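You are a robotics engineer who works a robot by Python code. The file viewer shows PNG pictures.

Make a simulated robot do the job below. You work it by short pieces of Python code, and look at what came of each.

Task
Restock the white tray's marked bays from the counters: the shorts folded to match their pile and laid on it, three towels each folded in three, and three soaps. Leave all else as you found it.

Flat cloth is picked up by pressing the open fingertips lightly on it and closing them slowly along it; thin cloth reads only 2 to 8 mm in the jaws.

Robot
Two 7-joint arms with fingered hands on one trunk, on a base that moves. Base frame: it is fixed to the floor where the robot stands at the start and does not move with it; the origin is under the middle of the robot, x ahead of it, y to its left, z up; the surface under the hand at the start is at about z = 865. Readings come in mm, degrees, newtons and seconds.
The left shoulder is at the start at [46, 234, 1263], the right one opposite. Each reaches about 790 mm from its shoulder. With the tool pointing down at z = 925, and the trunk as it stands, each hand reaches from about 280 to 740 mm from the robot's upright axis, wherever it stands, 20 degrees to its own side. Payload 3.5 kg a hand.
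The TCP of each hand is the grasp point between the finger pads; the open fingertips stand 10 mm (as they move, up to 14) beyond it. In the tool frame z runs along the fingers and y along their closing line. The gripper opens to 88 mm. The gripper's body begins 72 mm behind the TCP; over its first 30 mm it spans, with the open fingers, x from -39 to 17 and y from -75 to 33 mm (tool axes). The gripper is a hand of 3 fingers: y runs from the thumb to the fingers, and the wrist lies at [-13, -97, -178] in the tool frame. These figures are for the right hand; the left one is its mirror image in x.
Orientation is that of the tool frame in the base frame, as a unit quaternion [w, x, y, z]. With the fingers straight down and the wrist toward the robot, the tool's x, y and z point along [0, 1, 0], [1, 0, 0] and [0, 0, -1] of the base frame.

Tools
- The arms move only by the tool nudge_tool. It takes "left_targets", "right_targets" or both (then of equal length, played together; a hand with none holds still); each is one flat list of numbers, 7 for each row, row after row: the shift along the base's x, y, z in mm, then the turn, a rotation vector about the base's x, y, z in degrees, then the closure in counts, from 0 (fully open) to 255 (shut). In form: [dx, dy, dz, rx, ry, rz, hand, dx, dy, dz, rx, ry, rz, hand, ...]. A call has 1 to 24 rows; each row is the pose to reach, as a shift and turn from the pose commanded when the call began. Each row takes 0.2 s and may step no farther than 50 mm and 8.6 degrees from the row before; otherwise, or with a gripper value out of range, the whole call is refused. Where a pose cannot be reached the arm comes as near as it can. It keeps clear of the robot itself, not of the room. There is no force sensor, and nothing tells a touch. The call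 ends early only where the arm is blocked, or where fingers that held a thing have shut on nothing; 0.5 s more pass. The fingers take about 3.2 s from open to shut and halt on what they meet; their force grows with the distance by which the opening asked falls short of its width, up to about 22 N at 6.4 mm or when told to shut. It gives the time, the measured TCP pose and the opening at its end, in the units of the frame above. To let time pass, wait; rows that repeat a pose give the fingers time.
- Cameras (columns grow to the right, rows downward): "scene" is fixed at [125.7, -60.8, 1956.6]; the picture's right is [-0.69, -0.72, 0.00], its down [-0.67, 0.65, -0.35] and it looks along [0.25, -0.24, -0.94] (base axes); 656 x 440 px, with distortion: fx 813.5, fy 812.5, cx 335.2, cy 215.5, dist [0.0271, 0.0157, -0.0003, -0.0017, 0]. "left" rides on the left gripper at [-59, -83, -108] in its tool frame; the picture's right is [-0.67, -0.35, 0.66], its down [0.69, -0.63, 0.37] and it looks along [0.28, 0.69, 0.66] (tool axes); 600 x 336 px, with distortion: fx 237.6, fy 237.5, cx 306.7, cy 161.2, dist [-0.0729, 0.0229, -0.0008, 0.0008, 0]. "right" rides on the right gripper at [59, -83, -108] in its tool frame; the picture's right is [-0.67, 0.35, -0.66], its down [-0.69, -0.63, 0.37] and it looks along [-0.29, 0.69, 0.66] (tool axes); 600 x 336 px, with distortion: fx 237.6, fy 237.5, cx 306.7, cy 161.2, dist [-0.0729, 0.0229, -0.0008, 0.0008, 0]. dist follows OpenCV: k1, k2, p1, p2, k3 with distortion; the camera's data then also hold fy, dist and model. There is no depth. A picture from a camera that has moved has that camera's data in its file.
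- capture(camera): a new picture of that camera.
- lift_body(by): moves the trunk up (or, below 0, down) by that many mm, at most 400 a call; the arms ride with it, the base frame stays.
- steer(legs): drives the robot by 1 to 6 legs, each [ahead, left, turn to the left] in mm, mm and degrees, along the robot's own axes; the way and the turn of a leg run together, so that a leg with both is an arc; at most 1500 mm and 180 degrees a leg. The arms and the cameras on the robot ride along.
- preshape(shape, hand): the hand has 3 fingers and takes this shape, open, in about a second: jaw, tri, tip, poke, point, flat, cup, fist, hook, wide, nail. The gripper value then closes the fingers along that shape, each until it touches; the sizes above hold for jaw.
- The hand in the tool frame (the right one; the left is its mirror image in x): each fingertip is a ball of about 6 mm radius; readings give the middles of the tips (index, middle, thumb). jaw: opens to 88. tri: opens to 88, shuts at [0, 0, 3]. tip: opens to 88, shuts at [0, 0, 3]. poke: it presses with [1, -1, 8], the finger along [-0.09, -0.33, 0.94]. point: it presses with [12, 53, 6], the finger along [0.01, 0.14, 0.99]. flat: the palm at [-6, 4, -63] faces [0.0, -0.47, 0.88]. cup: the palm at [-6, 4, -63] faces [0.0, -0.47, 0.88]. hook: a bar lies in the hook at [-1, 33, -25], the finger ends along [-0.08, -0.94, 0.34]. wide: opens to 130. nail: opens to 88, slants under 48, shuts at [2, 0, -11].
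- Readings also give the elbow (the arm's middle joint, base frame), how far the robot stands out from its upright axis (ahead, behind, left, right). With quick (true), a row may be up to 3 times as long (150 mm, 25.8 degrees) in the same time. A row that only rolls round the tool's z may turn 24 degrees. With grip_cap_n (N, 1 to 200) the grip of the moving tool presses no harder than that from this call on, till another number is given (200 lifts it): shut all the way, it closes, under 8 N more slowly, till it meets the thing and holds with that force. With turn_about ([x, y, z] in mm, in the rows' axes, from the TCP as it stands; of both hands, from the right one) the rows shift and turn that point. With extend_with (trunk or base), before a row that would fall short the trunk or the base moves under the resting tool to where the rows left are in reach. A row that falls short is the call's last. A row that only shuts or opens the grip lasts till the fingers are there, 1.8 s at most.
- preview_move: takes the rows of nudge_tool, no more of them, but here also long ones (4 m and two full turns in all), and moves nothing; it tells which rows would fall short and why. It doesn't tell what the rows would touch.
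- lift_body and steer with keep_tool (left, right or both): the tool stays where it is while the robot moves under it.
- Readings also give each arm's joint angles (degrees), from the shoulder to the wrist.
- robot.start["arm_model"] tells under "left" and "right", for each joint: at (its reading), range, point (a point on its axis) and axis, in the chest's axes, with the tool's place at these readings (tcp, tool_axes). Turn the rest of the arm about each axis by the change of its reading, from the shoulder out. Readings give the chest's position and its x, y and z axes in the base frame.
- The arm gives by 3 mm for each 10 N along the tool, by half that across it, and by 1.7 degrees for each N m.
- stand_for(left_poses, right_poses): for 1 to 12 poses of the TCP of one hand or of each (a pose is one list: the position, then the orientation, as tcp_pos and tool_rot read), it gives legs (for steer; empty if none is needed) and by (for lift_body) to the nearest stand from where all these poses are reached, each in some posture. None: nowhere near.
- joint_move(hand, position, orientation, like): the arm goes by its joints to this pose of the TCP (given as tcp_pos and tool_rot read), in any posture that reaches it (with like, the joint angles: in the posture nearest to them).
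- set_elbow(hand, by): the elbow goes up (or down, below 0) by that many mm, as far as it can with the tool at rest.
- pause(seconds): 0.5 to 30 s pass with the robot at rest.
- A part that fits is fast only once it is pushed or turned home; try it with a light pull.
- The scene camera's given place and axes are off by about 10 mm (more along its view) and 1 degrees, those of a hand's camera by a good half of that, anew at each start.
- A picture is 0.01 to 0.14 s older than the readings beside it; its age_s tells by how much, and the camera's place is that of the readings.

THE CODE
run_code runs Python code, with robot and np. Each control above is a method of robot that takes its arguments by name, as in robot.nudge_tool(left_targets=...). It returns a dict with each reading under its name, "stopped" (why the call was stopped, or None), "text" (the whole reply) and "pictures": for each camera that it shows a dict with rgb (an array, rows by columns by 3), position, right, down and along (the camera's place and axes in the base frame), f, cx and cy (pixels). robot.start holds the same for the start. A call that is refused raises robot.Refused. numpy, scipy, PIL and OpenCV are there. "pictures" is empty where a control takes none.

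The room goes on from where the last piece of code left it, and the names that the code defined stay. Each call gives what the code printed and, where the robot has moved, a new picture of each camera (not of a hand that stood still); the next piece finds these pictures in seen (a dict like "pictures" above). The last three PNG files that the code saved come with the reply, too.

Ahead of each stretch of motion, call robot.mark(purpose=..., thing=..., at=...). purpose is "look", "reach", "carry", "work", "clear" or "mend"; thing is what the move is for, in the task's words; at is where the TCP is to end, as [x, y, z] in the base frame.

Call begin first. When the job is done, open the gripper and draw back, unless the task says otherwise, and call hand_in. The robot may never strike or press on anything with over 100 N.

Request:
begin()

```text
The code runs in /workdir/runs/start0.
clock: 0.0
left_tcp_pos: [501.7, -36.9, 1096.1]
left_tool_rot: [-0.001, 0.707, 0.707, 0.001]
left_grip_width: 87.5
left_shape: jaw
left_fingertips: [[-4.9, 49.3, 1.6], [9.0, 50.0, 3.1], [0.3, -50.2, 0.5]]
left_joint angles: [97.5, 30.0, -79.4, 95.1, 90.1, -98.1, 119.0]
left_elbow: [345.0, 258.0, 1302.0]
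right_tcp_pos: [356.6, -411.3, 1078.3]
right_tool_rot: [-0.001, 0.707, 0.708, 0.002]
right_grip_width: 87.5
right_shape: jaw
right_fingertips: [[5.1, 48.2, 1.9], [-9.3, 50.6, 3.0], [0.2, -50.3, 0.9]]
right_joint angles: [10.5, 133.9, -33.4, 131.9, 76.8, -18.5, 62.0]
right_elbow: [40.9, -468.0, 1442.0]
trunk travel left (down, up): [-319.0, 136.0]
robot x, y, heading: [0.2, 4.2, 0.0]
stands out: [560.0, 230.0, 320.0, 540.0]
chest position: [-12.2, -1.8, 1243.5]
chest axes: [[0.9986, 0.0001, -0.0525], [0.0, 1.0, 0.0014], [0.0525, -0.0014, 0.9986]]
at 0 s; pictures: scene, right, left
```

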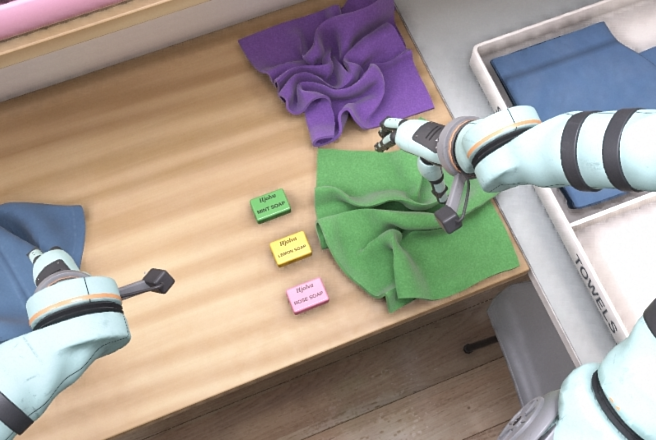

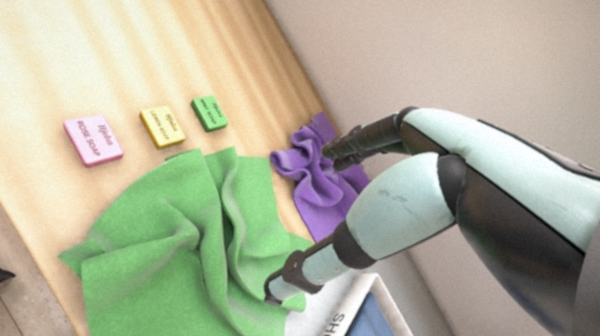

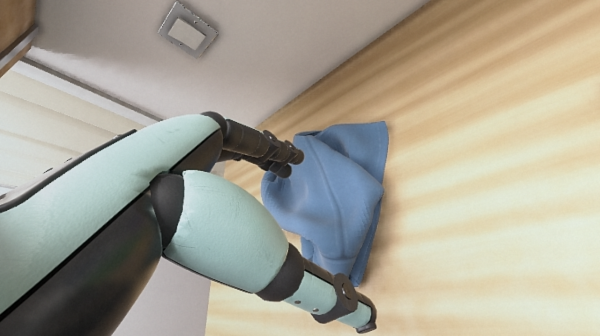

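```python
import numpy as np, cv2, json
from PIL import Image
s=robot.start
for k,v in s.items():
    if k not in('pictures','text'): print(k,v)
for c,p in s['pictures'].items():
    print(c,{k:v for k,v in p.items() if k!='rgb'})
def save(p,name,sc=2):
    im=Image.fromarray(p['rgb'] if isinstance(p,dict) else p); im=im.resize((int(im.width*sc),int(im.height*sc)),Image.LANCZOS); im.save(name)
save(s['pictures']['scene'],'scene.png',2.5)
save(s['pictures']['left'],'left.png',2)
save(s['pictures']['right'],'right.png',2)
print([m for m in dir(robot) if not m.startswith('_')])
```

```text
stopped None
clock 0.0
left_tcp_pos [501.7, -36.9, 1096.1]
left_tool_rot [-0.001, 0.707, 0.707, 0.001]
left_grip_width 87.5
left_shape jaw
left_fingertips [[-4.9, 49.3, 1.6], [9.0, 50.0, 3.1], [0.3, -50.2, 0.5]]
left_joint angles [97.5, 30.0, -79.4, 95.1, 90.1, -98.1, 119.0]
left_elbow [345.0, 258.0, 1302.0]
right_tcp_pos [356.6, -411.3, 1078.3]
right_tool_rot [-0.001, 0.707, 0.708, 0.002]
right_grip_width 87.5
right_shape jaw
right_fingertips [[5.1, 48.2, 1.9], [-9.3, 50.6, 3.0], [0.2, -50.3, 0.9]]
right_joint angles [10.5, 133.9, -33.4, 131.9, 76.8, -18.5, 62.0]
right_elbow [40.9, -468.0, 1442.0]
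trunk travel left (down, up) [-319.0, 136.0]
robot x, y, heading [0.2, 4.2, 0.0]
stands out [560.0, 230.0, 320.0, 540.0]
chest position [-12.2, -1.8, 1243.5]
chest axes [[0.9986, 0.0001, -0.0525], [0.0, 1.0, 0.0014], [0.0525, -0.0014, 0.9986]]
arm_model {'left': {'at': [97.5, 29.97, -79.45, 95.06, 90.13, -98.15, 118.99], 'range': [[-66.0, 170.0], [-23.0, 147.0], [-147.0, 147.0], [2.0, 144.0], [-164.0, 164.0], [-164.0, 164.0], [-172.0, 172.0]], 'point': [[37.4, 174.8, 0.8], [57.1, 235.6, 22.3], [144.4, 251.3, 39.4], [353.7, 259.7, 76.8], [391.7, 171.7, 73.1], [412.3, -20.7, 54.2], [447.7, -20.8, 12.2]], 'axis': [[0.0005, -0.9558, -0.2941], [-0.1325, -0.2916, 0.9473], [-0.9665, -0.1739, -0.1888], [0.1706, 0.1144, -0.9787], [-0.1058, 0.9896, 0.0972], [-0.9016, 0.4194, -0.1061], [-0.6442, 0.0013, 0.7649]], 'slides': [False, False, False, False, False, False, False], 'tcp': [518.6, -33.7, -118.0], 'tool_axes': [[-0.0001, 1.0, -0.0018], [0.9985, 0.0002, 0.0542], [0.0542, -0.0018, -0.9985]]}, 'right': {'at': [10.51, 133.87, -33.38, 131.87, 76.82, -18.52, 62.03], 'range': [[-66.0, 170.0], [-23.0, 147.0], [-147.0, 147.0], [2.0, 144.0], [-164.0, 164.0], [-164.0, 164.0], [-172.0, 172.0]], 'point': [[37.4, -171.2, 1.3], [41.0, -238.5, 1.8], [33.5, -303.7, 63.8], [42.2, -465.6, 201.6], [125.2, -466.3, 153.4], [267.9, -420.9, 29.4], [303.4, -420.9, -12.6]], 'axis': [[-0.0007, -0.9549, 0.2969], [-0.9829, -0.0541, -0.1761], [-0.0833, -0.7221, 0.6867], [0.4035, 0.6056, 0.6858], [0.7341, 0.2331, -0.6378], [0.9073, -0.4053, 0.112], [0.6458, 0.0007, -0.7635]], 'slides': [False, False, False, False, False, False, False], 'tcp': [374.6, -408.1, -142.7], 'tool_axes': [[-0.001, 1.0, 0.0], [0.9984, 0.001, 0.0563], [0.0563, 0.0001, -0.9984]]}}
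scene {'position': array([ 125.7,  -60.8, 1956.6]), 'right': array([-0.6939, -0.7201,  0.    ]), 'down': array([-0.6738,  0.6492, -0.3529]), 'along': array([ 0.2542, -0.2449, -0.9356]), 'f': 813.5, 'cx': 335.2, 'cy': 215.5, 'fy': 812.5, 'dist': array([ 0.0271,  0.0157, -0.0003, -0.0017,  0.    ]), 'model': 'radial', 'age_s': 0.044}
right {'position': array([ 273.5, -352.1, 1185.9]), 'right': array([ 0.3471, -0.6713,  0.655 ]), 'down': array([-0.6282, -0.6849, -0.3691]), 'along': array([ 0.6964, -0.2833, -0.6594]), 'f': 237.6, 'cx': 306.7, 'cy': 161.2, 'fy': 237.5, 'dist': array([-0.0729,  0.0229, -0.0008,  0.0008,  0.    ]), 'model': 'radial', 'age_s': 0.025}
left {'position': array([ 418.2,  -95.4, 1204.3]), 'right': array([-0.3483, -0.6694, -0.6563]), 'down': array([-0.629 ,  0.686 , -0.3659]), 'along': array([ 0.6952,  0.2853, -0.6599]), 'f': 237.6, 'cx': 306.7, 'cy': 161.2, 'fy': 237.5, 'dist': array([-0.0729,  0.0229, -0.0008,  0.0008,  0.    ]), 'model': 'radial', 'age_s': 0.053}
['Refused', 'start']
at 0 s; pictures: scene.png, left.png, right.png
```

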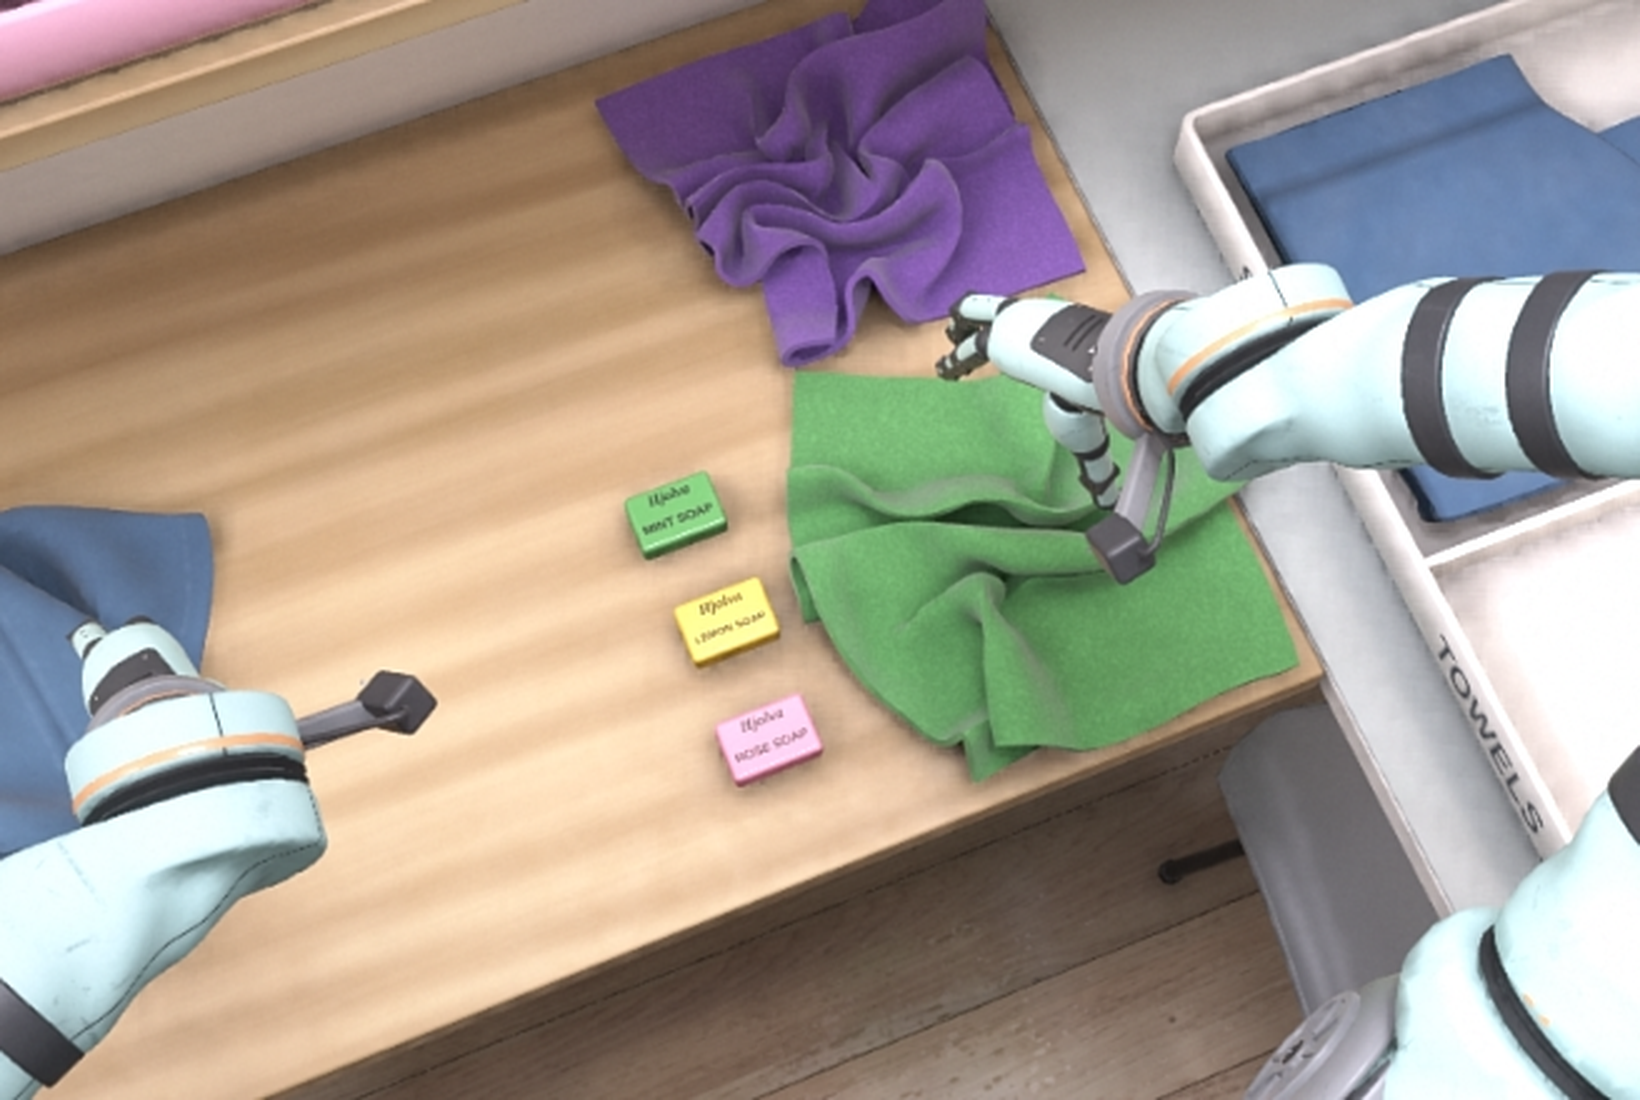

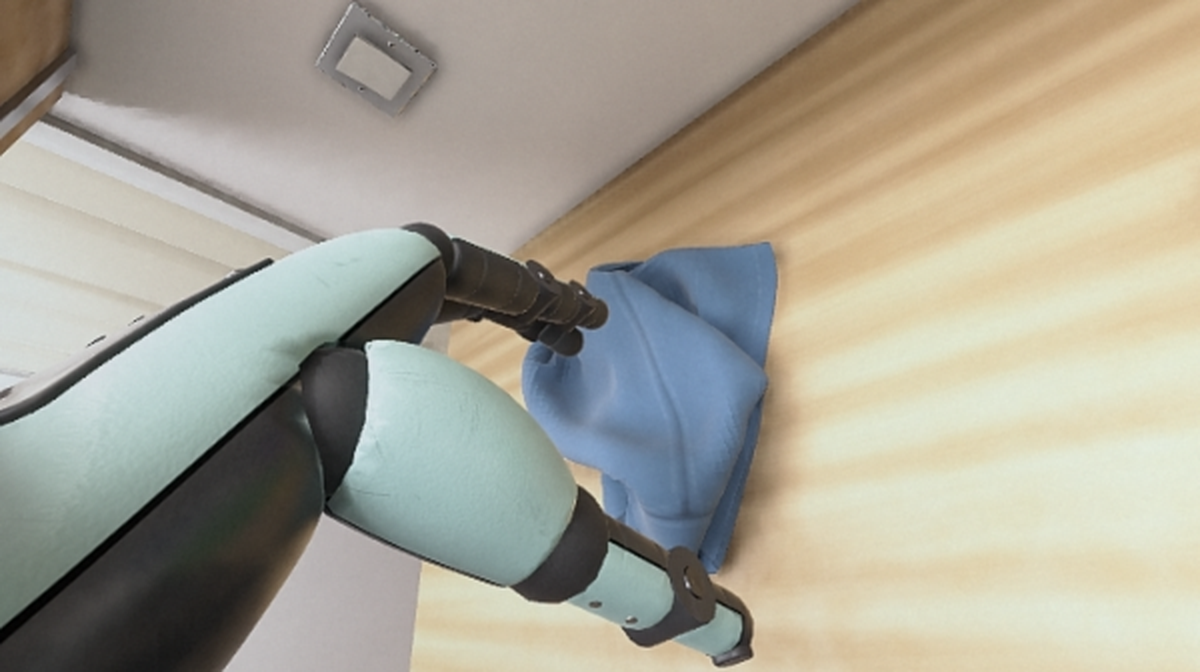

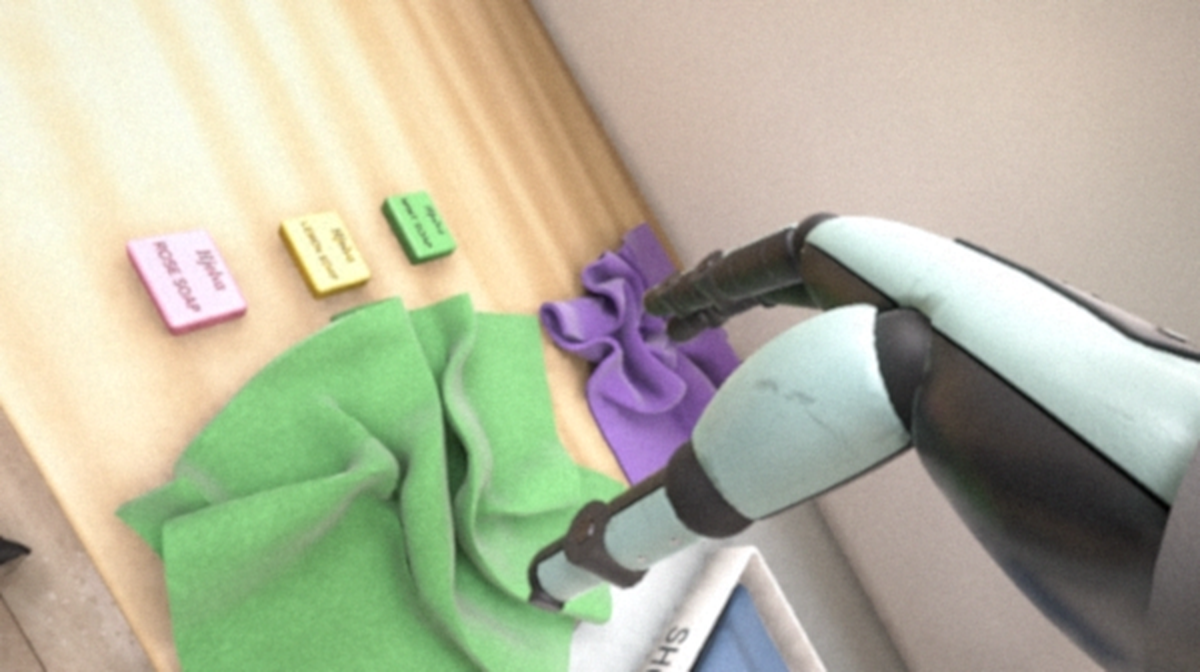

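```python
from scipy.spatial.transform import Rotation as Rot
from PIL import ImageDraw
def camK(p):
    K=np.array([[p['f'],0,p['cx']],[0,p.get('fy',p['f']),p['cy']],[0,0,1.]])
    Rm=np.array([p['right'],p['down'],p['along']],float)
    u,_,vt=np.linalg.svd(Rm); Rm=u@vt
    return K,np.array(p['dist'],float),Rm,np.array(p['position'],float)
def proj(p,P):
    K,d,Rm,c=camK(p); P=np.asarray(P,float); sh=P.shape[:-1]
    X=(P.reshape(-1,3)-c)@Rm.T
    z=X[:,2]; x=X[:,0]/z; y=X[:,1]/z; r2=x*x+y*y
    k=1+d[0]*r2+d[1]*r2*r2+d[4]*r2**3
    xd=x*k+2*d[2]*x*y+d[3]*(r2+2*x*x); yd=y*k+d[2]*(r2+2*y*y)+2*d[3]*x*y
    uv=np.stack([K[0,0]*xd+K[0,2],K[1,1]*yd+K[1,2]],-1)
    uv[(z<=1)|(r2>4)]=-1e4
    return uv.reshape(*sh,2)
def ray(p,uv):
    K,d,Rm,c=camK(p)
    n=cv2.undistortPointsIter(np.array(uv,float).reshape(-1,1,2),K,d,None,None,(cv2.TERM_CRITERIA_COUNT|cv2.TERM_CRITERIA_EPS,50,1e-9)).reshape(-1,2)
    v=np.c_[n,np.ones(len(n))]@Rm
    return c,v/np.linalg.norm(v,axis=1,keepdims=True)
def hit(p,uv,z=865):
    c,v=ray(p,uv); t=(z-c[2])/v[:,2]
    return (c+v*t[:,None]).squeeze()
def tri(pairs):
    A=np.zeros((3,3));b=np.zeros(3);L=[]
    for p,uv in pairs:
        c,v=ray(p,uv);v=v[0];M=np.eye(3)-np.outer(v,v);A+=M;b+=M@c;L.append((M,c))
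    X=np.linalg.solve(A,b)
    return X,[float(np.linalg.norm(M@(X-c))) for M,c in L]
np.set_printoptions(precision=1,suppress=True)
sc=s['pictures']['scene']
print('counter front edge',hit(sc,np.array([[262,1100],[1320,682]])/2.5))
print('counter back edge',hit(sc,np.array([[0,256],[800,15]])/2.5))
print('counter right edge',hit(sc,np.array([[990,20],[1320,682]])/2.5))
print('soaps',hit(sc,np.array([[676,510],[726,617],[768,737]])/2.5,880))
for a,b in [((676,510),(420,226)),((726,617),(327,250)),((768,737),(188,277))]:
    print(tri([(sc,np.array(a)/2.5),(s['pictures']['right'],np.array(b)/2)]))
```

```text
counter front edge [[ 405.    83.2  865. ]
 [ 173.8 -481.   865. ]]
counter back edge [[ 902.3 -110.3  865. ]
 [ 694.7 -575.8  865. ]]
counter right edge [[ 608.5 -659.9  865. ]
 [ 173.8 -481.   865. ]]
soaps [[ 494.6 -288.4  880. ]
 [ 427.9 -265.2  880. ]
 [ 361.3 -234.8  880. ]]
(array([ 500.7, -296.7,  887.9]), [12.38843569831141, 12.388435698311563])
(array([ 439.3, -273.1,  877.2]), [12.216931744331465, 12.216931744331493])
(array([ 376.1, -241. ,  860.6]), [10.634738347066973, 10.634738347066898])
at 0 s; pictures: none, as the robot has not moved
```

```python
TH=np.radians(-22.3)
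def Rz(a): return np.array([[np.cos(a),-np.sin(a),0],[np.sin(a),np.cos(a),0],[0,0,1]])
def c2b(P): return np.asarray(P,float)@Rz(TH).T
def b2c(P): return np.asarray(P,float)@Rz(TH)
def ortho(p,u0,u1,v0,v1,z=865,s=1.5,name='o.png',grid=50,marks=(),ret=False):
    # picture: up = +u, left = +v
    W=int((v1-v0)*s);H=int((u1-u0)*s)
    vv=v1-(np.arange(W)+.5)/s; uu=u1-(np.arange(H)+.5)/s
    V,U=np.meshgrid(vv,uu)
    P=c2b(np.stack([U,V,np.full_like(U,z)],-1))
    uv=proj(p,P).astype(np.float32)
    im=cv2.remap(p['rgb'],uv[...,0],uv[...,1],cv2.INTER_CUBIC)
    if ret: return im
    im=Image.fromarray(im); d=ImageDraw.Draw(im,'RGBA')
    if grid:
        for u in np.arange(np.ceil(u0/grid)*grid,u1+1,grid):
            y=(u1-u)*s; d.line([(0,y),(W,y)],fill=(0,0,0,50)); d.text((2,y-11),'%d'%u,fill=(255,0,0,255))
        for v in np.arange(np.ceil(v0/grid)*grid,v1+1,grid):
            x=(v1-v)*s; d.line([(x,0),(x,H)],fill=(0,0,0,50)); d.text((x+2,2),'%d'%v,fill=(255,0,0,255))
    for m in marks:
        x=(v1-m[1])*s;y=(u1-m[0])*s; d.ellipse([x-4,y-4,x+4,y+4],outline=(255,0,0,255),width=2)
    im.save(name)
ortho(sc,0,1000,-900,500,s=1.1,name='o.png')
ortho(s['pictures']['left'],200,1000,-200,1200,s=1,name='ol.png')
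```

```text
at 0 s; pictures: o.png, ol.png
```

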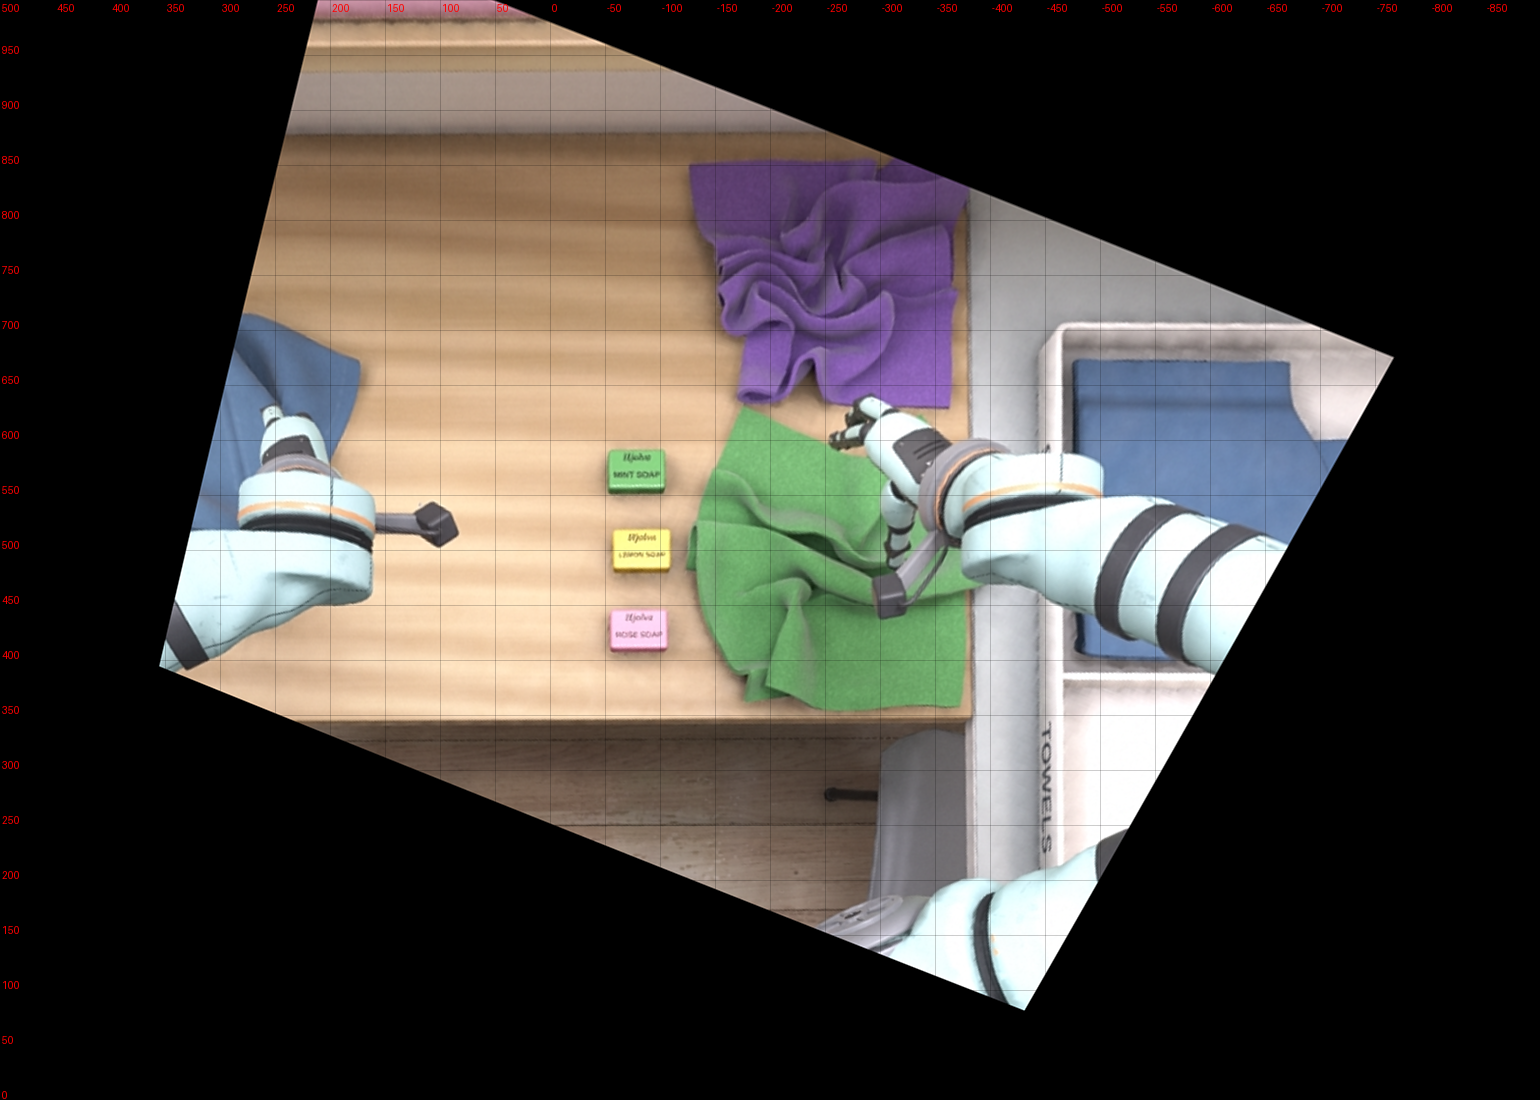

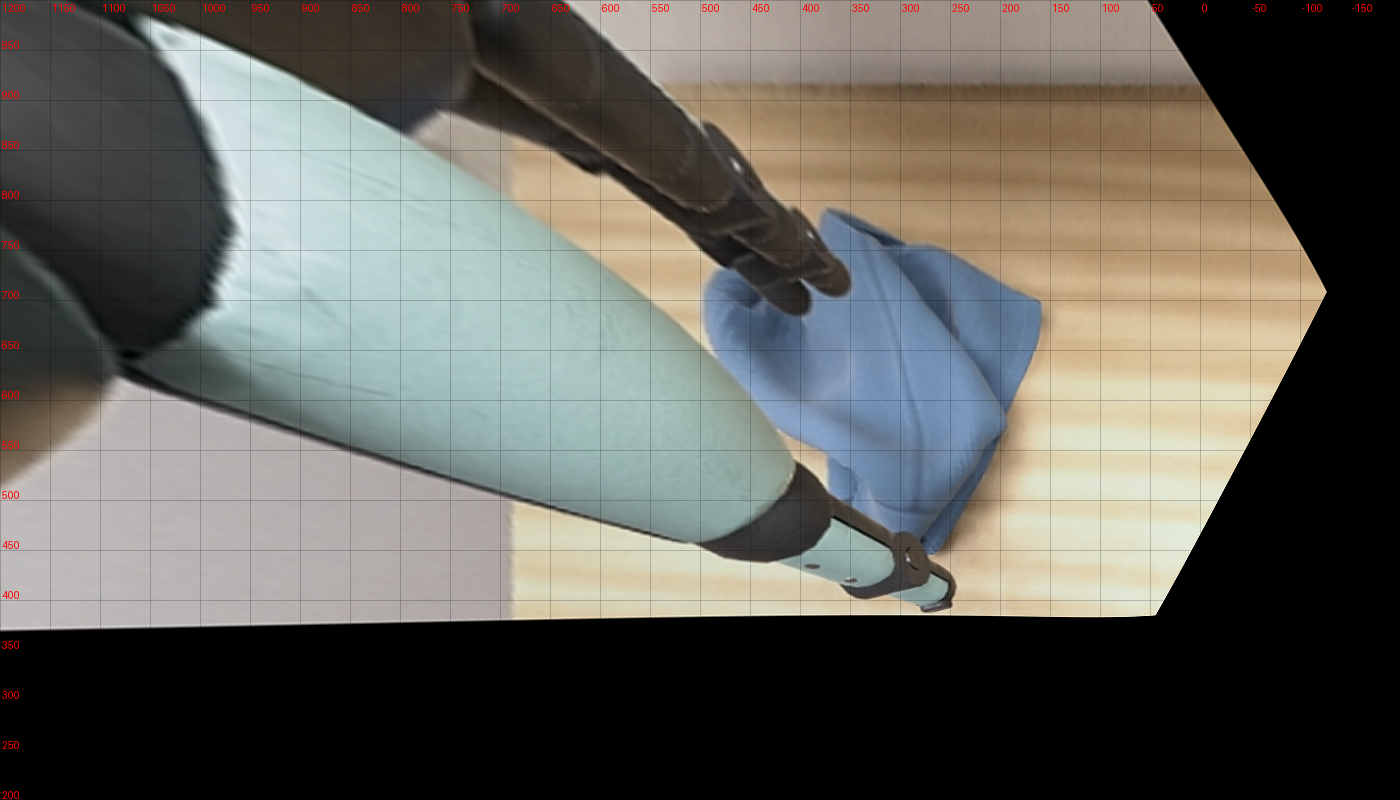

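```python
import time
def q2R(q): return Rot.from_quat([q[1],q[2],q[3],q[0]])
def R2q(r):
    q=r.as_quat(); return [float(q[3]),float(q[0]),float(q[1]),float(q[2])]
print(b2c(s['left_tcp_pos']),b2c(s['right_tcp_pos']))
r=robot.preview_move(right_targets=[-60,-60,150,0,0,-70,0])
print(r['text'])
r=robot.preview_move(right_targets=[-120,-60,200,0,0,-80,0])
print(r['text'])
print(r.keys())
```

```text
[ 478.2  156.2 1096.1] [ 486.  -245.2 1078.3]
every row is in reach
right fingertips at the last pose, as now bent (base frame): [[317.0, -514.0, 1228.0], [304.0, -520.0, 1227.0], [278.0, -423.0, 1229.0]]
every row is in reach
right fingertips at the last pose, as now bent (base frame): [[249.0, -518.0, 1278.0], [235.0, -521.0, 1277.0], [227.0, -421.0, 1279.0]]
dict_keys(['stopped', 'text', 'every row is in reach', 'right fingertips at the last pose, as now bent (base frame)', 'pictures'])
at 0 s; pictures: scene
```

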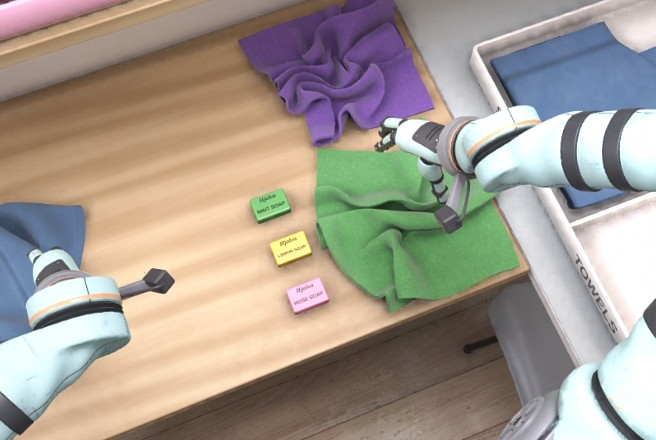

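```python
r=robot.capture(camera='right')
print(r['text'])
print(r.keys())
print(TH, list(seen.keys()))
```

```text
taken
dict_keys(['stopped', 'text', 'taken', 'pictures'])
-0.3892084231947355 ['scene', 'right', 'left']
at 0 s; pictures: none, as the robot has not moved
```

```python
CAMT={}
for h in('left','right'):
    p=s['pictures'][h]; Rt=q2R(s[h+'_tool_rot']).as_matrix()
    K,d,Rm,c=camK(p)
    CAMT[h]=(Rt.T@(c-np.array(s[h+'_tcp_pos'])),Rm@Rt)
    print(h,CAMT[h][0],np.round(CAMT[h][1],3).tolist())
def fakecam(h,pos,R):
    p=dict(s['pictures'][h]); Rt=R.as_matrix(); Rm=CAMT[h][1]@Rt.T
    p.update(position=np.asarray(pos)+Rt@CAMT[h][0],right=Rm[0],down=Rm[1],along=Rm[2]); return p
mR=np.ones((336,600),np.uint8)
cv2.fillPoly(mR,[np.array([[262,300],[265,275],[340,218],[345,195],[320,150],[345,128],[410,104],[500,122],[600,172],[600,336],[520,336],[455,225],[380,262],[285,308]])],0)
MASK={'right':mR,'left':mR[:,::-1].copy()}
def vis(h,pos,R,P):
    uv=proj(fakecam(h,pos,R),P); ok=(uv[:,0]>3)&(uv[:,0]<597)&(uv[:,1]>3)&(uv[:,1]<333)
    out=np.zeros(len(P),bool); i=uv[ok].astype(int); out[ok]=MASK[h][i[:,1],i[:,0]]>0
    return out
U,V=np.meshgrid(np.arange(-400,721,40),np.arange(-850,-399,45))
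ROI=c2b(np.c_[U.ravel(),V.ravel(),np.full(U.size,865)])
w=np.where(U.ravel()>380,2.,1.)
R0=q2R(s['right_tool_rot']);P0=np.array(s['right_tcp_pos'])
rng=np.random.default_rng(0);res=[]
for i in range(30000):
    pc=np.array([rng.uniform(100,450),rng.uniform(-600,-300),rng.uniform(1100,1350)])
    rv=rng.normal(0,45,3);rv[2]-=50
    if np.linalg.norm(rv)>110: continue
    R=Rot.from_rotvec(rv,degrees=True)*R0
    v=vis('right',c2b(pc),R,ROI)
    res.append(((v*w).sum()/w.sum()-np.linalg.norm(rv)/900,(v*w).sum()/w.sum(),pc,rv))
res.sort(key=lambda t:-t[0])
for t in res[:12]:
    rr=robot.preview_move(right_targets=[*(c2b(t[2])-P0),*t[3],0])
    print(round(t[1],2),t[2],t[3],rr['text'].split('\n')[0][:150])
```

```text
left [ -58.2  -83.5 -108.4] [[-0.671, -0.348, 0.654], [0.685, -0.629, 0.368], [0.283, 0.695, 0.661]]
right [  59.8  -82.9 -107.5] [[-0.669, 0.347, -0.657], [-0.686, -0.63, 0.365], [-0.287, 0.695, 0.659]]
0.96 [ 426.3 -345.2 1341.5] [-19.2  56.9 -36.9] right hand would fall short: row 1 (row 1: joint 5 at its end (1 is at the shoulder); short by 64.0 mm and 16.0 degrees; another posture of the arm re
0.94 [ 440.  -353.7 1319.8] [-22.3  51.3 -38.3] right hand would fall short: row 1 (row 1: joint 2, 5 at its end (1 is at the shoulder); short by 23.0 mm and 6.0 degrees; another posture of the arm 
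0.91 [ 416.4 -393.6 1319.4] [-15.2  53.2 -31.3] right hand would fall short: row 1 (row 1: joint 2, 5 at its end (1 is at the shoulder); short by 33.0 mm and 8.0 degrees; another posture of the arm 
0.91 [ 444.3 -343.5 1326.8] [-18.9  47.  -38.5] right hand would fall short: row 1 (row 1: joint 2, 5 at its end (1 is at the shoulder); short by 23.0 mm and 5.0 degrees; another posture of the arm 
0.92 [ 447. -512. 1342.] [  4.3  53.7 -45.3] right hand would fall short: row 1 (row 1: joint 5 at its end (1 is at the shoulder); short by 84.0 mm and 16.0 degrees; another posture of the arm re
0.9 [ 339.9 -348.1 1333.2] [-12.2  45.3 -42.2] right hand would fall short: row 1 (row 1: joint 2, 5 at its end (1 is at the shoulder); short by 56.0 mm and 11.0 degrees; another posture of the arm
0.91 [ 337.6 -309.5 1310.1] [-26.7  53.5 -40.7] right hand would fall short: row 1 (row 1: joint 2, 5 at its end (1 is at the shoulder); short by 53.0 mm and 14.0 degrees; another posture of the arm
0.9 [ 419.9 -571.3 1335.7] [  5.2  52.  -35.9] right hand would fall short: row 1 (row 1: joint 5 at its end (1 is at the shoulder); short by 82.0 mm and 13.0 degrees; another posture of the arm re
0.9 [ 343.4 -323.1 1307.1] [-32.8  50.7 -21.5] right hand would fall short: row 1 (row 1: joint 2, 5 at its end (1 is at the shoulder); short by 24.0 mm and 5.0 degrees; another posture of the arm 
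0.91 [ 421.3 -356.7 1336.8] [ -4.3  53.4 -52.4] right hand would fall short: row 1 (row 1: joint 5 at its end (1 is at the shoulder); short by 73.0 mm and 20.0 degrees; another posture of the arm re
0.89 [ 174.1 -313.3 1328.6] [-34.8  43.7 -27.7] right hand would fall short: row 1 (row 1: joint 2, 4 at its end (1 is at the shoulder); short by 294.0 mm and 45.0 degrees; another posture of the ar
0.89 [ 175.1 -334.  1346.8] [-13.6  34.8 -45.7] right hand would fall short: row 1 (row 1: joint 2, 4 at its end (1 is at the shoulder); short by 293.0 mm and 41.0 degrees; another posture of the ar
at 0 s; pictures: scene
```

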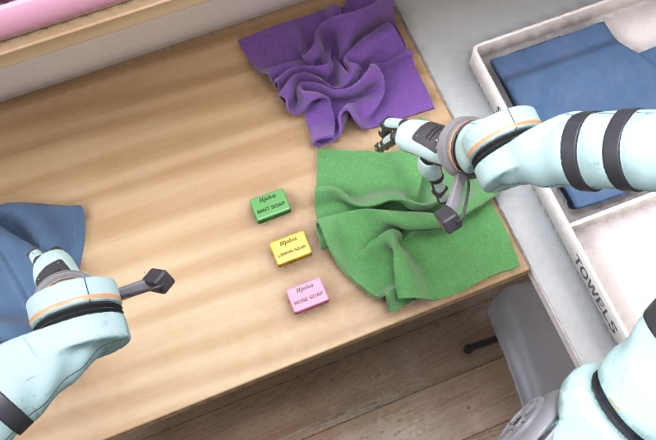

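```python
AM=s['arm_model']
def fk(h,q,full=False):
    m=AM[h]; T=np.eye(4); pts=[];ax=[]
    for i in range(7):
        a=np.array(m['axis'][i]);a=a/np.linalg.norm(a);p=np.array(m['point'][i])
        pts.append(T[:3,:3]@p+T[:3,3]);ax.append(T[:3,:3]@a)
        th=np.radians(q[i]-m['at'][i]);Kx=np.array([[0,-a[2],a[1]],[a[2],0,-a[0]],[-a[1],a[0],0]])
        Rm=np.eye(3)+np.sin(th)*Kx+(1-np.cos(th))*Kx@Kx
        Ti=np.eye(4);Ti[:3,:3]=Rm;Ti[:3,3]=p-Rm@p;T=T@Ti
    P=T[:3,:3]@np.array(m['tcp'])+T[:3,3];R=T[:3,:3]@np.array(m['tool_axes']).T
    return (P,R,np.array(pts),np.array(ax)) if full else (P,R)
ST=dict(s)
def chest(st=None):
    st=st or ST
    return np.array(st['chest position']),np.array(st['chest axes']).T
cp,cR=chest()
for h in('left','right'):
    P,R,pts,ax=fk(h,s[h+'_joint angles'],True);print(cR@P+cp,s[h+'_tcp_pos'],(pts@cR.T+cp))
t0=time.time();n=0;good=[]
for t in res[:1500]:
    rr=robot.preview_move(right_targets=[*(c2b(t[2])-P0),*t[3],0])
    if rr['text'].startswith('every'):
        good.append(t);print(round(t[1],2),t[2],t[3])
        if len(good)>10:break
    if time.time()-t0>100:break
print(time.time()-t0)
```

```text
[ 499.4  -35.5 1098.8] [501.7, -36.9, 1096.1] [[  25.2  173.  1242.6]
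 [  46.   233.8 1263.1]
 [ 134.1  249.5 1275.6]
 [ 345.   258.  1302.1]
 [ 382.7  170.  1296.3]
 [ 402.3  -22.4 1276.3]
 [ 435.4  -22.5 1232.5]]
[ 354.2 -409.6 1080.7] [356.6, -411.3, 1078.3] [[  25.2 -173.  1242.6]
 [  28.8 -240.3 1242.8]
 [  24.6 -305.6 1305.1]
 [  40.5 -467.6 1442.1]
 [ 120.8 -468.2 1389.5]
 [ 256.7 -422.7 1258.1]
 [ 290.  -422.6 1214.3]]
0.87 [ 413.5 -407.  1305.9] [-15.1  47.6 -36. ]
0.86 [ 375.2 -386.4 1281.9] [-18.1  48.3 -51.6]
0.85 [ 396.4 -376.8 1221.1] [-23.7  51.4 -39.9]
0.85 [ 315.7 -322.7 1207.9] [-30.5  56.5 -27.3]
0.85 [ 433.6 -424.3 1213.1] [-20.6  60.2 -34. ]
0.83 [ 363.4 -331.  1282.8] [-19.9  38.5 -44.8]
0.83 [ 326.5 -302.5 1203.9] [-33.9  57.2 -23.8]
0.85 [ 440.5 -323.6 1135.7] [-28.   55.5 -63.2]
0.82 [ 311.2 -335.3 1218.3] [-34.4  50.2 -22.3]
0.83 [ 347.7 -360.7 1194.3] [-32.   61.2 -28.3]
0.82 [ 396.4 -403.9 1248.1] [-17.7  49.1 -47.5]
8.044506788253784
at 0 s; pictures: scene
```

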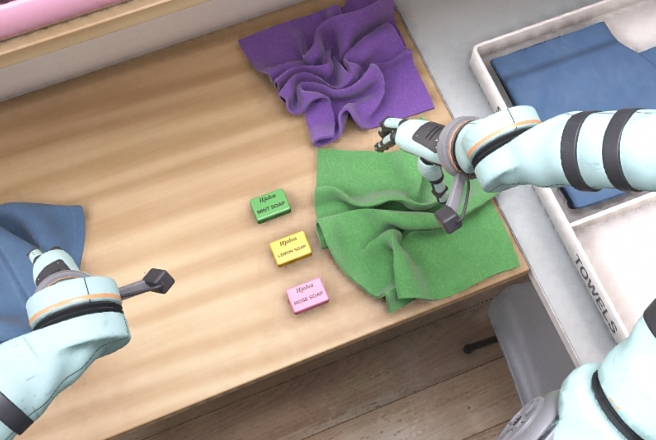

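```python
CMD={h:[np.array(s[h+'_tcp_pos'],float),q2R(s[h+'_tool_rot']),0.] for h in('left','right')}
LOG=[];PICS=[]
def upd(r,sync=()):
    global ST
    for k,v in r.items():
        if k not in('pictures','text'): ST[k]=v
    for h in sync:
        CMD[h][0]=np.array(ST[h+'_tcp_pos'],float);CMD[h][1]=q2R(ST[h+'_tool_rot'])
    if r.get('pictures'): PICS.append((dict(ST),r['pictures']))
    return r
def slerp(Ra,Rb,t): return Rot.from_rotvec((Rb*Ra.inv()).as_rotvec()*t)*Ra
def rows_of(h,poses):
    P0,R0,_=CMD[h];out=[]
    for P,R,g in poses:
        out+=[*[float(x) for x in (np.asarray(P)-P0)],*[float(x) for x in (R*R0.inv()).as_rotvec(degrees=True)],float(np.clip(round(g),0,255))]
    return out
def lin(a,b,n,ease=False):
    out=[]
    for i in range(1,n+1):
        t=i/n
        if ease: t=t*t*(3-2*t)*.6+.4*t
        out.append((a[0]+(np.asarray(b[0])-a[0])*t,slerp(a[1],b[1],t),a[2]+(b[2]-a[2])*t))
    return out
def nsteps(a,b,mm=40,deg=7):
    return int(max(1,np.ceil(np.linalg.norm(np.asarray(b[0])-a[0])/mm),np.ceil(np.degrees((b[1]*a[1].inv()).magnitude())/deg)))
def brief():
    o=[]
    for h in('left','right'):
        P=np.array(ST[h+'_tcp_pos']);e=P-CMD[h][0];er=np.degrees((q2R(ST[h+'_tool_rot'])*CMD[h][1].inv()).magnitude())
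        o.append('%s c=%s err=%s %.1fdeg w=%.1f q=%s'%(h,b2c(P),b2c(e),er,ST[h+'_grip_width'],np.round(ST[h+'_joint angles']).astype(int).tolist()))
    return 't=%.1f '%ST['clock']+'\n   '.join(o)
def play(L=None,Rr=None,quiet=False,**kw):
    n=len(L or Rr);i=0;r=None
    while i<n:
        a={}
        if L: a['left_targets']=rows_of('left',L[i:i+24])
        if Rr: a['right_targets']=rows_of('right',Rr[i:i+24])
        r=robot.nudge_tool(**a,**kw);upd(r)
        if L: CMD['left']=list(L[i:i+24][-1])
        if Rr: CMD['right']=list(Rr[i:i+24][-1])
        if r['stopped']:
            print('STOPPED:',r['stopped']);print(r['text']);break
        i+=24
    if not quiet: print(brief())
    return r
def prev(L=None,Rr=None):
    a={}
    n=len(L or Rr);idx=np.unique(np.linspace(0,n-1,min(n,24)).round().astype(int))
    if L: a['left_targets']=rows_of('left',[L[i] for i in idx])
    if Rr: a['right_targets']=rows_of('right',[Rr[i] for i in idx])
    t=robot.preview_move(**a)['text']
    return '\n'.join(l for l in t.split('\n') if 'fingertips at the last' not in l)
tgt=(c2b([396,-377,1221]),Rot.from_rotvec([-23.7,51.4,-39.9],degrees=True)*R0,0)
path=lin(CMD['right'],tgt,12,True)
print(prev(Rr=path))
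robot.mark(purpose='look',thing='white tray, its pile of shorts and the third towel',at=[float(x) for x in tgt[0]])
r=play(Rr=path)
print(r['text'])
print(r['pictures'].keys())
save(r['pictures']['right'],'right.png',2.5)
ortho(r['pictures']['right'],-600,900,-1100,-200,s=1,name='o.png')
save(r['pictures']['scene'],'scene.png',2)
```

```text
every row is in reach
t=3.5 left c=[ 478.3  156.4 1096.2] err=[0.1 0.2 0.1] 0.1deg w=87.5 q=[98, 30, -80, 95, 90, -98, 119]
   right c=[ 394.  -375.9 1222.4] err=[-2.   1.1  1.4] 0.3deg w=87.8 q=[7, 144, -16, 112, 152, -115, 77]
clock: 3.5
left_tcp_pos: [501.9, -36.8, 1096.2]
left_tool_rot: [-0.001, 0.707, 0.707, 0.0]
left_grip_width: 87.5
left_shape: jaw
left_fingertips: [[-4.9, 49.3, 1.6], [9.0, 50.0, 3.1], [0.3, -50.2, 0.5]]
left_joint angles: [97.5, 29.9, -79.5, 94.9, 90.2, -98.1, 118.9]
left_elbow: [345.0, 257.0, 1302.0]
right_tcp_pos: [221.9, -497.3, 1222.4]
right_tool_rot: [-0.159, 0.814, 0.351, -0.435]
right_grip_width: 87.8
right_shape: jaw
right_fingertips: [[5.1, 48.2, 1.9], [-9.3, 50.6, 3.0], [0.2, -50.3, 0.9]]
right_joint angles: [7.0, 143.5, -16.0, 112.3, 152.2, -115.1, 76.6]
right_elbow: [46.0, -425.0, 1482.0]
right joints allow a turn about the tool's z of: [40.0, -30.0]
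trunk travel left (down, up): [-319.0, 136.0]
robot x, y, heading: [0.2, 4.2, 0.0]
stands out: [570.0, 230.0, 320.0, 550.0]
chest position: [-12.3, -1.7, 1243.9]
chest axes: [[0.9986, 0.0001, -0.0523], [0.0, 1.0, 0.0013], [0.0523, -0.0013, 0.9986]]
dict_keys([])
Traceback (most recent call last):
  File "code8", line 61, in <module>
    save(r['pictures']['right'],'right.png',2.5)
         ~~~~~~~~~~~~~^^^^^^^^^
KeyError: 'right'
at 4 s; pictures: scene, right
```

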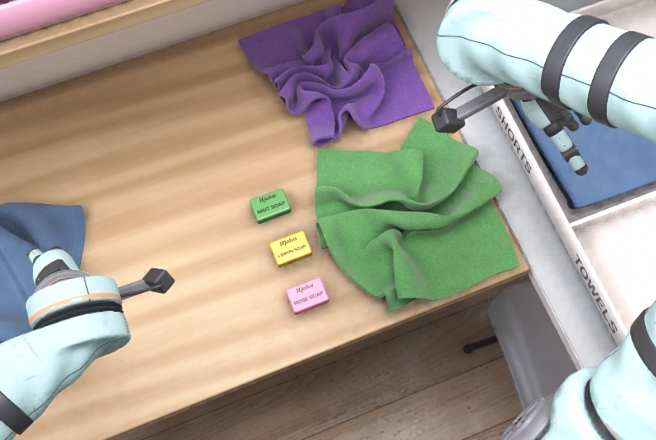

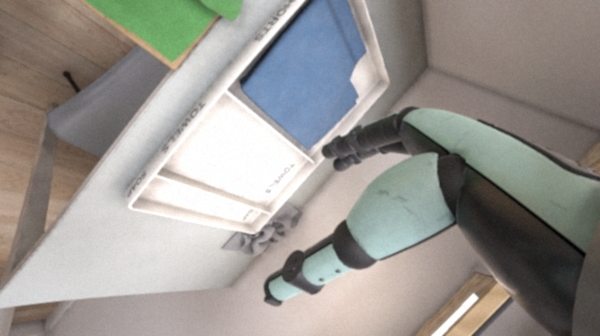

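```python
def cap(c,n=1):
    ps=[robot.capture(camera=c)['pictures'][c] for i in range(n)]
    p=dict(ps[0])
    if n>1: p['rgb']=np.mean([q['rgb'].astype(float) for q in ps],0).round().astype(np.uint8)
    return p
pr1=cap('right',8); sc1=cap('scene',4); ST1=dict(ST)
save(pr1,'right.png',3)
ortho(pr1,-600,950,-1100,-200,s=1,name='o.png')
ortho(pr1,300,760,-900,-400,z=885,s=2.5,name='o2.png')
```

```text
at 4 s; pictures: right.png, o.png, o2.png
```

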